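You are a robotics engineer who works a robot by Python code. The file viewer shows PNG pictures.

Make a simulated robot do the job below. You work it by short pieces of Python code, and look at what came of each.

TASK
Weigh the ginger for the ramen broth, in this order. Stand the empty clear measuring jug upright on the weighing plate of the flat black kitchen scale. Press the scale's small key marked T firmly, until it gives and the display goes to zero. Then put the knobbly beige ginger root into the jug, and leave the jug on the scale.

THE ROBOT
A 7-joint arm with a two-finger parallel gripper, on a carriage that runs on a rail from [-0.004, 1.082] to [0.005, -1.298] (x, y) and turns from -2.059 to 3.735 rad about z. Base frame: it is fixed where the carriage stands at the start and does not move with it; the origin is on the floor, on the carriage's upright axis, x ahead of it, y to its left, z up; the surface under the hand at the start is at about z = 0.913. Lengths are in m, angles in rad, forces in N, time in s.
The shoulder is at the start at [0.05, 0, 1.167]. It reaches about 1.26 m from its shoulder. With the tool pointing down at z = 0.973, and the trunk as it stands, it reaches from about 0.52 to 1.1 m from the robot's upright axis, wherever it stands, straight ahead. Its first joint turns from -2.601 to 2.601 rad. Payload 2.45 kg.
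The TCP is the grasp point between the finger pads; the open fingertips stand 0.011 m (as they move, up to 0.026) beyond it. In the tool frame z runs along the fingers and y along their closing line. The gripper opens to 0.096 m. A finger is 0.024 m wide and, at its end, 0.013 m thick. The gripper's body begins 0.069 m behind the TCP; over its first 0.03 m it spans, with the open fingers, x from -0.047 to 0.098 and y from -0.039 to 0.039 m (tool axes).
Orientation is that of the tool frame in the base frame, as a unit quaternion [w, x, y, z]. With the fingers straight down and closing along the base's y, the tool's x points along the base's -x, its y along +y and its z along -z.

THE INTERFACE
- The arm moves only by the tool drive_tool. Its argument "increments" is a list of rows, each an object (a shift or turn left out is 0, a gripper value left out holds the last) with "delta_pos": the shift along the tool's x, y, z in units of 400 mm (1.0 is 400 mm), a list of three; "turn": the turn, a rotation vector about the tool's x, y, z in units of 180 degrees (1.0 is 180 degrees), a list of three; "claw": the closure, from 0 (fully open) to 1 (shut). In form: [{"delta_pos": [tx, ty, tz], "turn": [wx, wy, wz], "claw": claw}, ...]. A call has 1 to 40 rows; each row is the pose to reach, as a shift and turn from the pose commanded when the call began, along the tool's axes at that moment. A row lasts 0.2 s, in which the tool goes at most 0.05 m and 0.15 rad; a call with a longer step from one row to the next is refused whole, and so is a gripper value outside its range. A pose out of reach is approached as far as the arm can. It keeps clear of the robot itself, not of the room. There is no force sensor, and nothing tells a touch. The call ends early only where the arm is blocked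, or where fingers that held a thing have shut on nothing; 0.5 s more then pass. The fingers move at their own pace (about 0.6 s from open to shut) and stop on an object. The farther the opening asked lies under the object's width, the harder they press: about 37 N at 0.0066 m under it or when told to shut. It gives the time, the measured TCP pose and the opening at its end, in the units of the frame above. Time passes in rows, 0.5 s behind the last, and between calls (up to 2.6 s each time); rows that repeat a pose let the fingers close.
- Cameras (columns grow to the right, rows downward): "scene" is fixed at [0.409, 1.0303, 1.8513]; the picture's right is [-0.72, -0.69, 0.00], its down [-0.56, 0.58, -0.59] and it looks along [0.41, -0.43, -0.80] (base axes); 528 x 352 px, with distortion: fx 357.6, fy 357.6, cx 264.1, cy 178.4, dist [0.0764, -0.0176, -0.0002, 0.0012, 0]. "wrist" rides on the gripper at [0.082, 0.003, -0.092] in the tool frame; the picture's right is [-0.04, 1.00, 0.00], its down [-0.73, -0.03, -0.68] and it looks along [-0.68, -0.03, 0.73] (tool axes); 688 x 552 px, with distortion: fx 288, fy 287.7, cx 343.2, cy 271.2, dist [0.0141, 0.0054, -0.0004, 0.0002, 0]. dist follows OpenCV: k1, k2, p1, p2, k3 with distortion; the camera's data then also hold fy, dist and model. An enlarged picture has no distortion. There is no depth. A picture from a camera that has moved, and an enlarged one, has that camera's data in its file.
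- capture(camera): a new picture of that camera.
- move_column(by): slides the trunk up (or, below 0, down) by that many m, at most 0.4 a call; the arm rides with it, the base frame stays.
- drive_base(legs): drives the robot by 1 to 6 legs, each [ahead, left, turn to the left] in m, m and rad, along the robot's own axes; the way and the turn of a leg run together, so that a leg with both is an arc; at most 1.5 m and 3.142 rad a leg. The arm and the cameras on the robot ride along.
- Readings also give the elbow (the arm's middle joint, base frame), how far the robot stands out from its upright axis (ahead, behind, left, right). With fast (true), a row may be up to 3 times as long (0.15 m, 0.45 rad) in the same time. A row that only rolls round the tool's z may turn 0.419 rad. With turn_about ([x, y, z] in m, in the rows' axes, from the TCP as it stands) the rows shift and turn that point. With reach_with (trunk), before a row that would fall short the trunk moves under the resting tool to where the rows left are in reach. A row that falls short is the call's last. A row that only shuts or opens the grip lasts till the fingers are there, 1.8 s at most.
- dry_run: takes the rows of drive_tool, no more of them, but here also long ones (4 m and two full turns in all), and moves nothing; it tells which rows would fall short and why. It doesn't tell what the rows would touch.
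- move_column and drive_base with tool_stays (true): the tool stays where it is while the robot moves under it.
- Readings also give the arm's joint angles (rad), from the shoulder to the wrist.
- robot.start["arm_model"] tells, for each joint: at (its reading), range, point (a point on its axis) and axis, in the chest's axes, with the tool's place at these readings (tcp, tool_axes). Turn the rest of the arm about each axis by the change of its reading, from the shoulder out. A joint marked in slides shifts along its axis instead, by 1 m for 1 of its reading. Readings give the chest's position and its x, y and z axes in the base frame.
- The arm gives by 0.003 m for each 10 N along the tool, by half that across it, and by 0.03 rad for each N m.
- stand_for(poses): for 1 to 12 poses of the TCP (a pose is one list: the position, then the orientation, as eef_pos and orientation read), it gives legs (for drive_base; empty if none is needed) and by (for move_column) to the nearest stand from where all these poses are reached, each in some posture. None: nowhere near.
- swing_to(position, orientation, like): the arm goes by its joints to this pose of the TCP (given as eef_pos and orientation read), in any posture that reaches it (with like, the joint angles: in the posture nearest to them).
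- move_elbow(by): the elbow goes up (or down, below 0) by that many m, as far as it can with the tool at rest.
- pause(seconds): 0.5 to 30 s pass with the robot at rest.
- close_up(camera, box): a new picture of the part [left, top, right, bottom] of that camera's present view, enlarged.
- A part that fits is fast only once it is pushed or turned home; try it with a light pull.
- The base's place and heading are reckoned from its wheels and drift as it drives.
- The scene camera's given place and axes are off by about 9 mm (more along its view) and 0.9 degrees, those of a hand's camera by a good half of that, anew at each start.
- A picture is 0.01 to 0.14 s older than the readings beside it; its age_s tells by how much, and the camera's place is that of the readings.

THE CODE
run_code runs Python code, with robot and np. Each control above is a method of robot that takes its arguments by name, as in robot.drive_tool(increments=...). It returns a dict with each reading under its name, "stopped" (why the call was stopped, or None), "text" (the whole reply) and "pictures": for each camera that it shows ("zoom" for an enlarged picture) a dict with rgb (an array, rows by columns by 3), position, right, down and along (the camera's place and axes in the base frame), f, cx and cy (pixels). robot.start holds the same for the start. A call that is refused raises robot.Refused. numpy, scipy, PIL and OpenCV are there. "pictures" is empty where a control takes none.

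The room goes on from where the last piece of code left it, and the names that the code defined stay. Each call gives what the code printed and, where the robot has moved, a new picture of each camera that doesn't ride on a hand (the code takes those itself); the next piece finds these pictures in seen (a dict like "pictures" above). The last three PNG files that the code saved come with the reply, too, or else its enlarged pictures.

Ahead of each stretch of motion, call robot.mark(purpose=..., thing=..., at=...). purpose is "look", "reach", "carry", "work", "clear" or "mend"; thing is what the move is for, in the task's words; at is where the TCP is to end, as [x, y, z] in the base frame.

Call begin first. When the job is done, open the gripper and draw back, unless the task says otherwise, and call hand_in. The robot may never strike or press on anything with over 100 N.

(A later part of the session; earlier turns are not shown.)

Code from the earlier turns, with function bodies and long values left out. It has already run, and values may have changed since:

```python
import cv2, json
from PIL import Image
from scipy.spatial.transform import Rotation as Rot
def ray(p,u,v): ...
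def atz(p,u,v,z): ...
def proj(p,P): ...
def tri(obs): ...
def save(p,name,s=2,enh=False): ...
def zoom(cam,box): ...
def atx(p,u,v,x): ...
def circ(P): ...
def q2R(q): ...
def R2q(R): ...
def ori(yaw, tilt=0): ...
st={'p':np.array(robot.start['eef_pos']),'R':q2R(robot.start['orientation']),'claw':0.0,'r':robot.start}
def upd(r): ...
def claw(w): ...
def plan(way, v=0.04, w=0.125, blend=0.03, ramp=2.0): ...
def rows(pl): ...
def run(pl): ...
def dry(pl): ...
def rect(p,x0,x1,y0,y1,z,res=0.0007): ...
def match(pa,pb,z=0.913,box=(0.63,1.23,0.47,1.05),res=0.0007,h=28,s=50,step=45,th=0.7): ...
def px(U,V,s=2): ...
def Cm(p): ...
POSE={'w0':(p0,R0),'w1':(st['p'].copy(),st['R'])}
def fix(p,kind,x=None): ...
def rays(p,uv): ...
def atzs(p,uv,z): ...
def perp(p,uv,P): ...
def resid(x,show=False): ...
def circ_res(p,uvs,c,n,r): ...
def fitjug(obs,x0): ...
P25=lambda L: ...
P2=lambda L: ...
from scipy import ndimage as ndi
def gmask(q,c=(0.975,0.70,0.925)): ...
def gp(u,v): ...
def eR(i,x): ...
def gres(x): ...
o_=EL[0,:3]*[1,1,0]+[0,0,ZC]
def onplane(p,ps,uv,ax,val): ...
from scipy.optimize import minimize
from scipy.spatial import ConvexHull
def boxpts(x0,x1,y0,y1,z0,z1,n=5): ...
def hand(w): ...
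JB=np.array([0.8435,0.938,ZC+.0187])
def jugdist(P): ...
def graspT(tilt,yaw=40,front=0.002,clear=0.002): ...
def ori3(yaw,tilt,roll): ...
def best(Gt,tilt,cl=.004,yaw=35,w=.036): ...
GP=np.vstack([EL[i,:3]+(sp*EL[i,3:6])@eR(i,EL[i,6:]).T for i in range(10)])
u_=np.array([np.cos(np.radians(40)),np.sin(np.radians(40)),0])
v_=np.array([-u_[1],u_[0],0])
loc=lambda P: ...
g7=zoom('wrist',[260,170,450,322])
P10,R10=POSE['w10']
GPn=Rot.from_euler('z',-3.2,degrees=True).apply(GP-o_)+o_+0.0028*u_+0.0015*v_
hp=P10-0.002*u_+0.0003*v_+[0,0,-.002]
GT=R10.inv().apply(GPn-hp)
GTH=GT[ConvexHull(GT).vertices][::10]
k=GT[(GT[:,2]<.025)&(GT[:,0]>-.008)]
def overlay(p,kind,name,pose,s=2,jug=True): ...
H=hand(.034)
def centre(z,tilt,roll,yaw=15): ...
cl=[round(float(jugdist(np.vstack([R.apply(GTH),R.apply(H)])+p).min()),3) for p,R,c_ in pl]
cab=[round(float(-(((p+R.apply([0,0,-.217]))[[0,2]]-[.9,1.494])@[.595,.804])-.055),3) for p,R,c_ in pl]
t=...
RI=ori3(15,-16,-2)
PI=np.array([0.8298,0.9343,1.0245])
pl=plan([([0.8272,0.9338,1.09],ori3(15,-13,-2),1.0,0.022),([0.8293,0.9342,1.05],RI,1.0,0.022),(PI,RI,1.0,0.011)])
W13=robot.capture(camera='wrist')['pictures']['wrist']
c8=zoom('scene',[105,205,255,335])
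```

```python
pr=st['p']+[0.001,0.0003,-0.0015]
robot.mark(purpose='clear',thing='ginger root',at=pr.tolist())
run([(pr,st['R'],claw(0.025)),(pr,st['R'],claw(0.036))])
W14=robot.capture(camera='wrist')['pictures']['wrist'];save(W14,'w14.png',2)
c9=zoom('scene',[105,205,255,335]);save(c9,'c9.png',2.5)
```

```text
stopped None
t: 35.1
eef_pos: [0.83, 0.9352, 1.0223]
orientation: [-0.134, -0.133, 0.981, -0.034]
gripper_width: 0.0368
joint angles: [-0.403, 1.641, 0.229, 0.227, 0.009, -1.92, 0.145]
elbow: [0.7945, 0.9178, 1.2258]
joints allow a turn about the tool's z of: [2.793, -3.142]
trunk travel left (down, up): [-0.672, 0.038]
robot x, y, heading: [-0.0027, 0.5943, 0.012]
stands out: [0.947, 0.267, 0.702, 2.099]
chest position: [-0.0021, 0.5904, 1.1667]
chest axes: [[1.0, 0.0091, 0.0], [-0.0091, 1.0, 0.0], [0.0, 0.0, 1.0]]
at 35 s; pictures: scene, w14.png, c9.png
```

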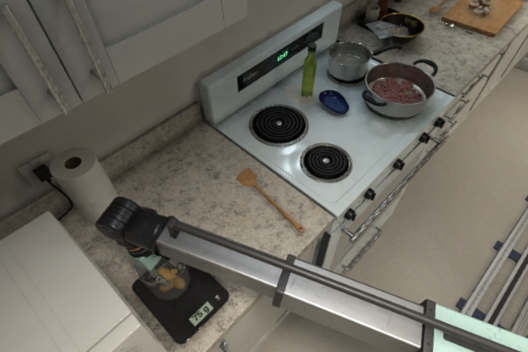

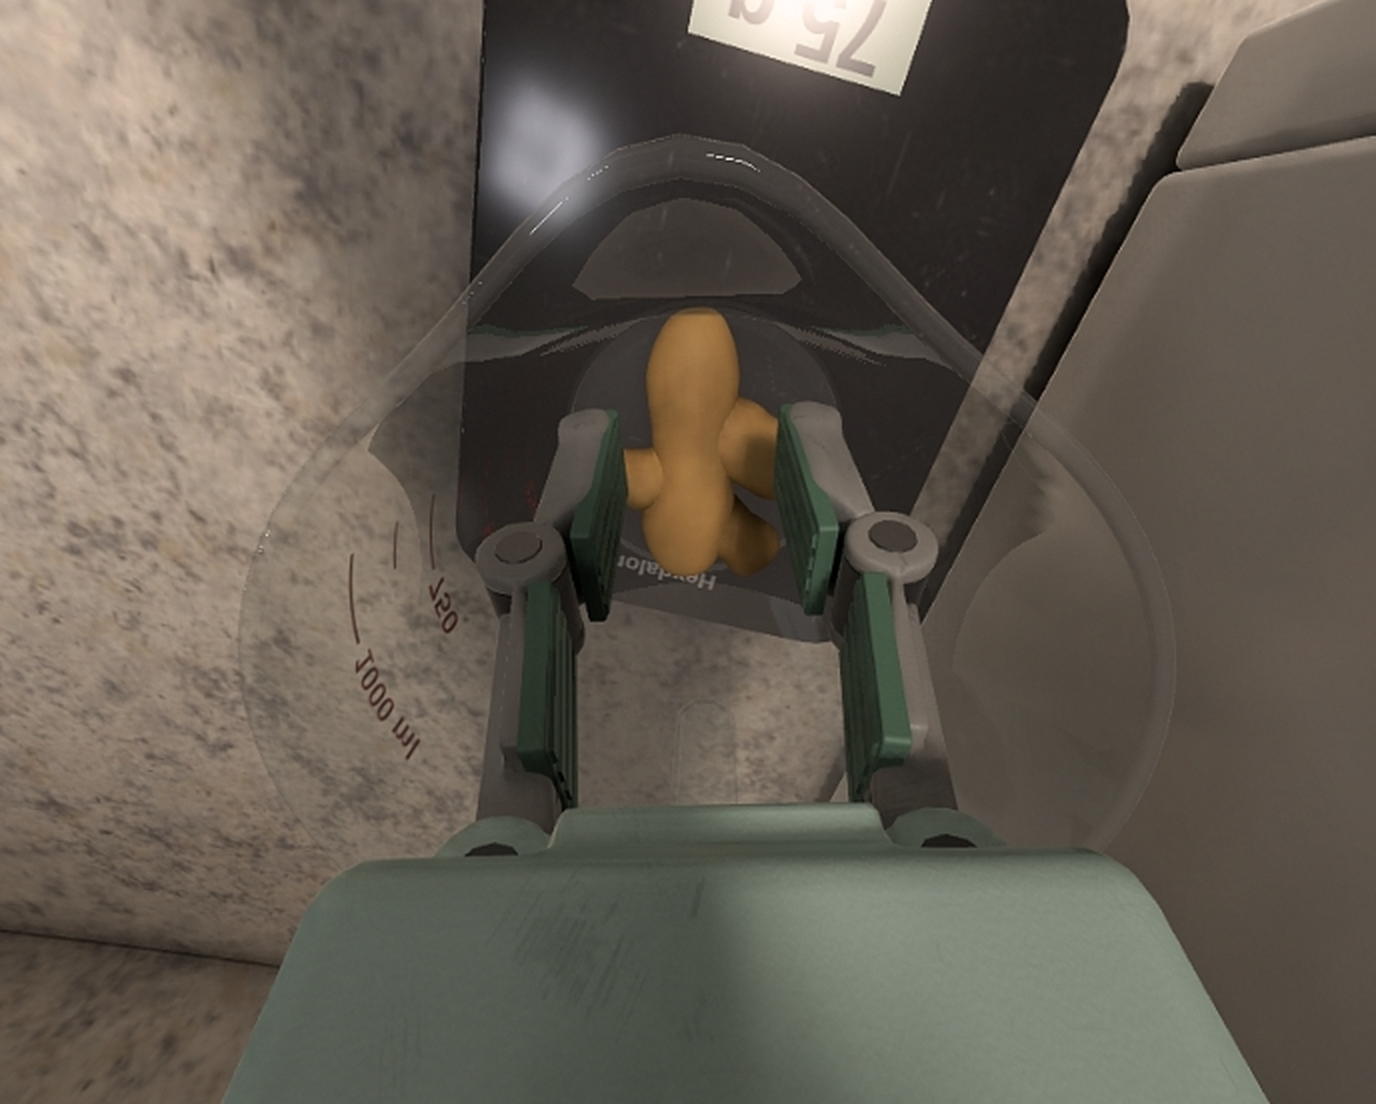

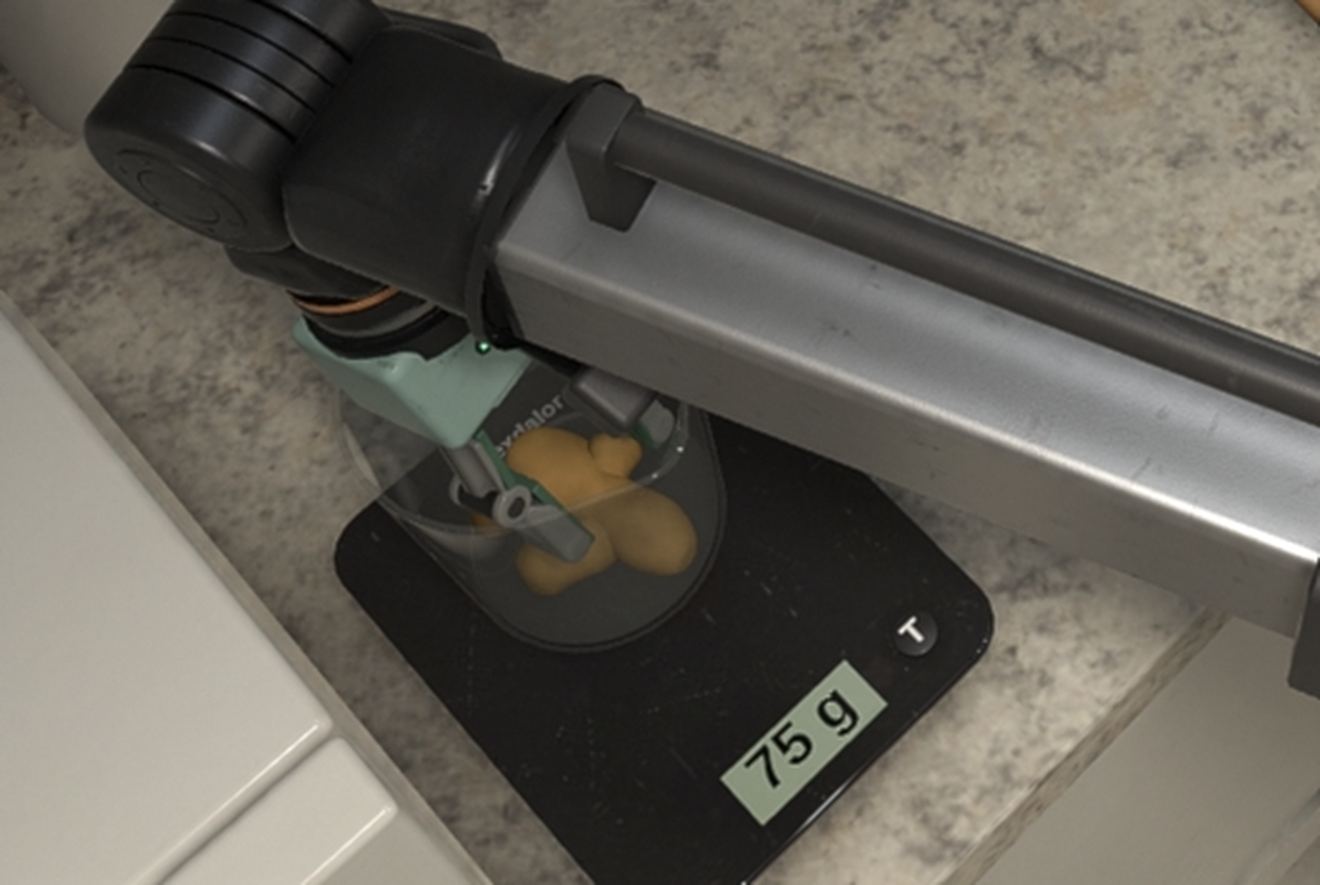

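```python
end=[0.69,0.82,1.20]
pl=plan([([0.836,0.936,1.145],ori3(15,-6,0),None,0.032),([0.81,0.915,1.165],ori3(15,-4,0),None,0.04),(end,ori3(15,0,0),0.0,0.04)])
H=hand(.038);cl=[round(float(jugdist(R.apply(H)+p).min()),3) for p,R,c_ in pl];print(cl)
t=robot.dry_run(increments=rows(pl))['text'];print(t)
if min(cl)>0.005 and 'every row is in reach' in t:
    robot.mark(purpose='clear',thing='ginger root',at=end)
    run(pl)
    W15=robot.capture(camera='wrist')['pictures']['wrist'];save(W15,'w15.png',2)
    c10=zoom('scene',[105,205,255,345]);save(c10,'c10.png',2.5)
    save(robot.capture(camera='scene')['pictures']['scene'],'s9.png',2.5)
```

```text
[0.006, 0.008, 0.013, 0.024, 0.046, 0.062, 0.074, 0.092, 0.119, 0.142, 0.151]
every row is in reach
stopped None
t: 37.7
eef_pos: [0.6894, 0.8204, 1.2]
orientation: [-0.001, -0.131, 0.991, -0.001]
gripper_width: 0.096
joint angles: [-0.333, 1.923, 0.134, 0.133, -0.002, -1.927, 0.08]
elbow: [0.6011, 0.7901, 1.384]
joints allow a turn about the tool's z of: [2.793, -2.967]
trunk travel left (down, up): [-0.672, 0.038]
robot x, y, heading: [-0.0027, 0.5943, 0.012]
stands out: [0.743, 0.267, 0.702, 2.1]
chest position: [-0.0022, 0.5904, 1.1667]
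chest axes: [[1.0, 0.0091, 0.0], [-0.0091, 1.0, 0.0], [0.0, 0.0, 1.0]]
at 38 s; pictures: scene, w15.png, c10.png, s9.png
```

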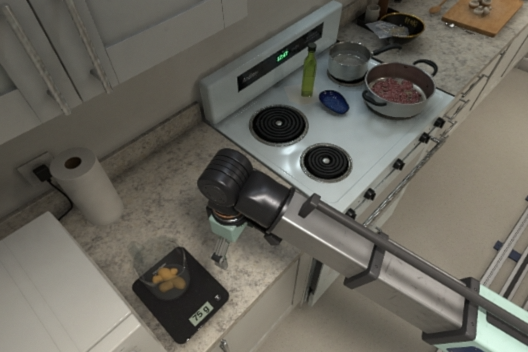

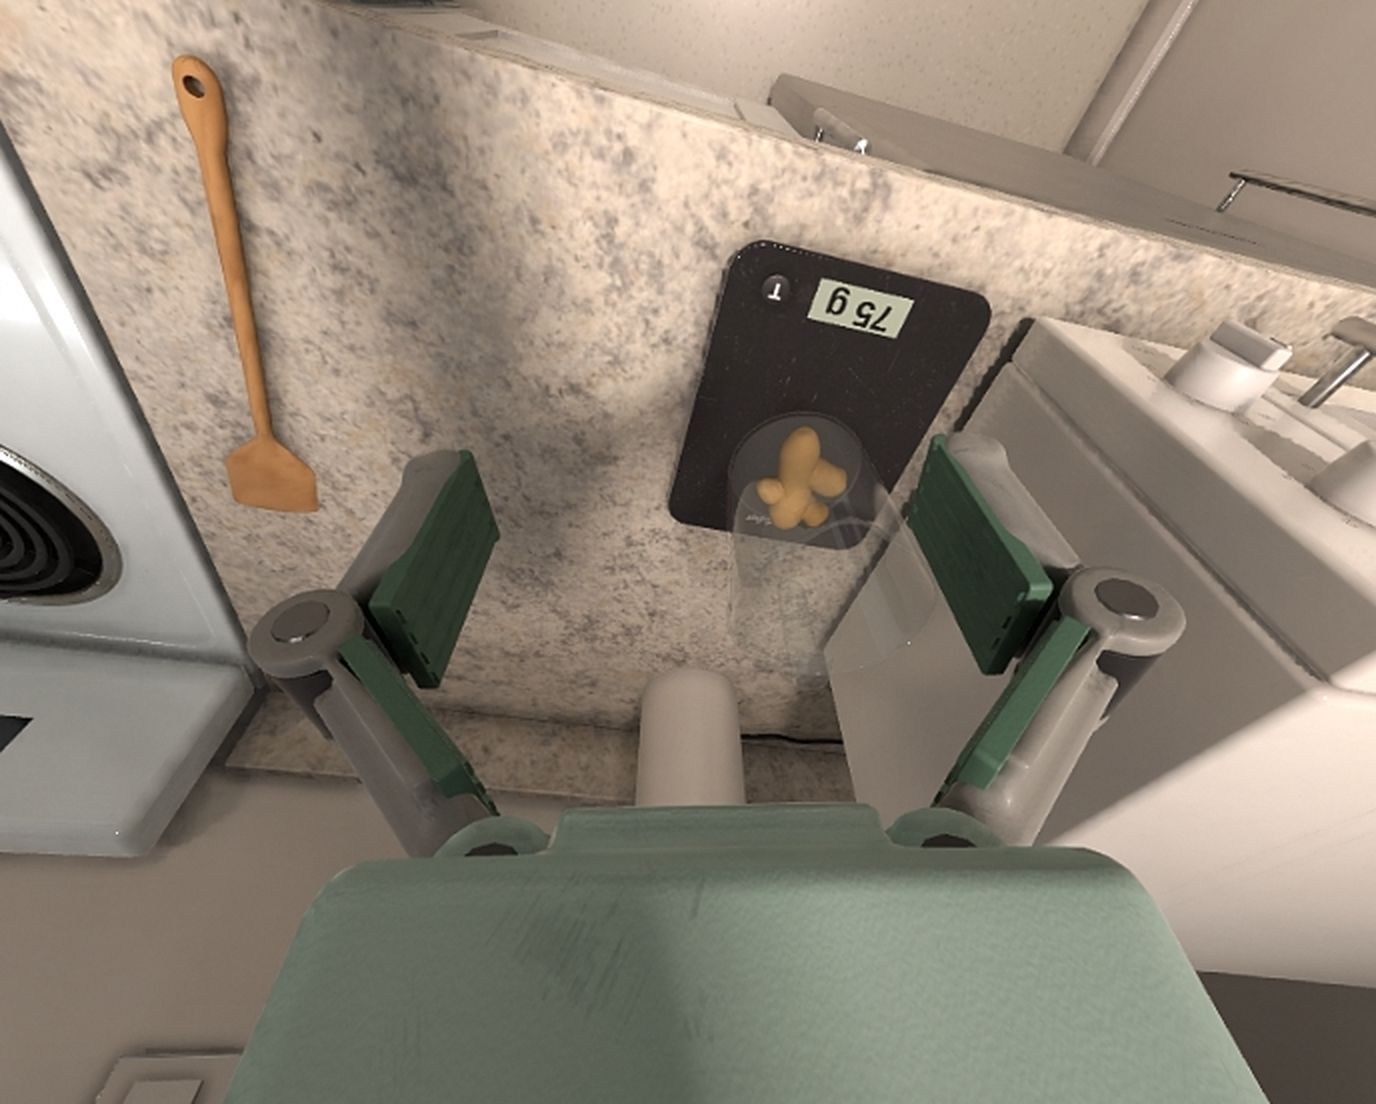

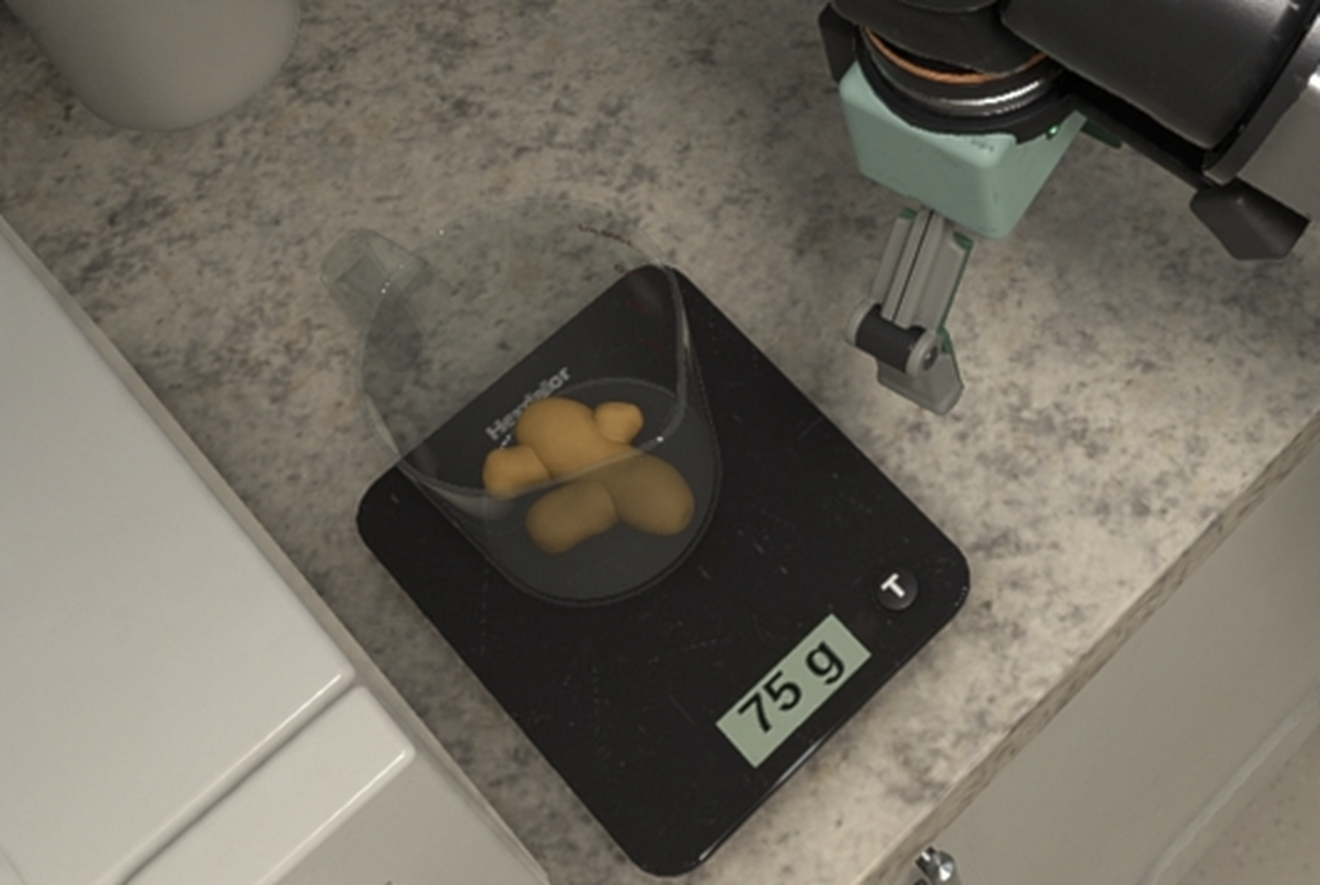

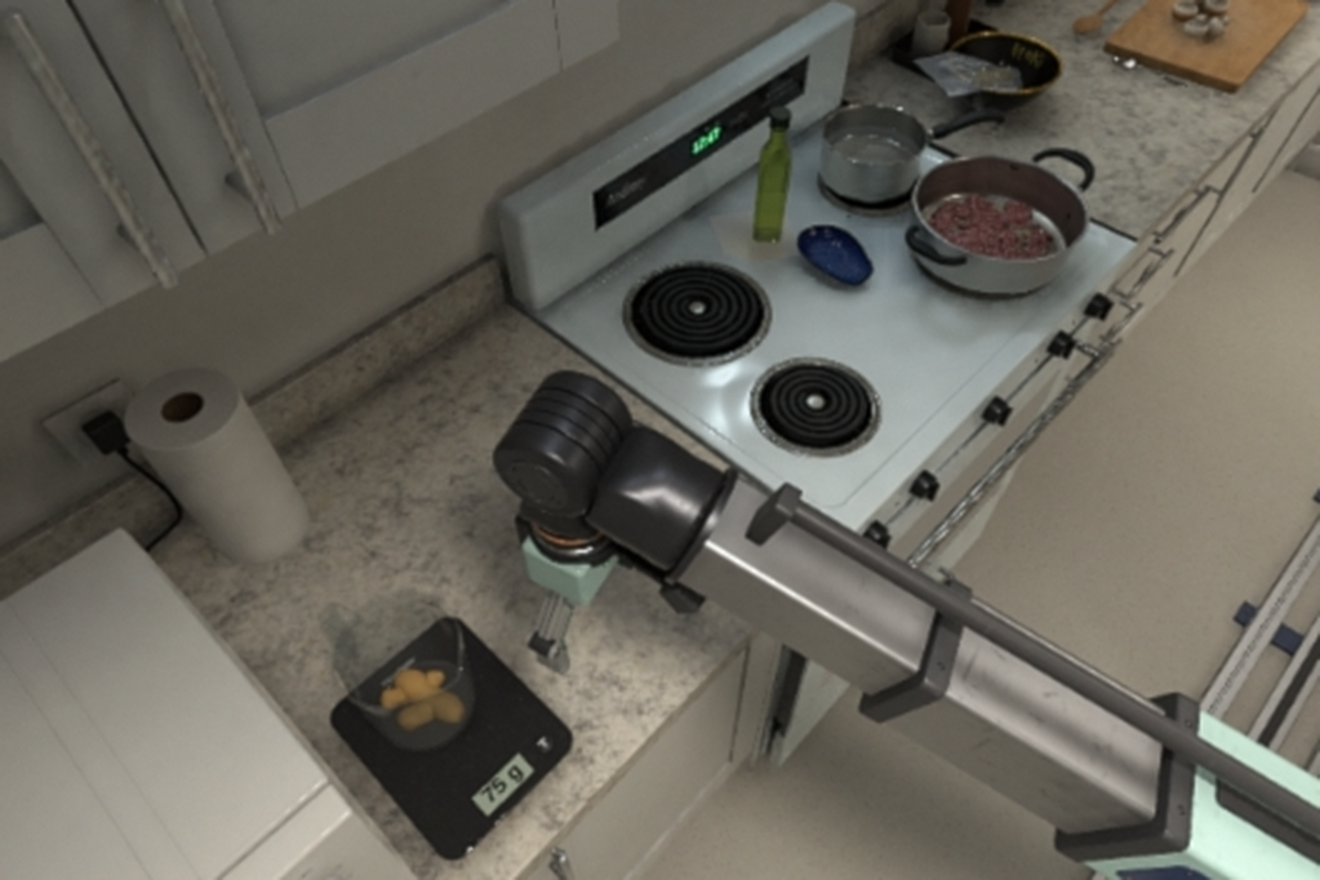

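Request:
hand_in()

```text
Handed in.
```

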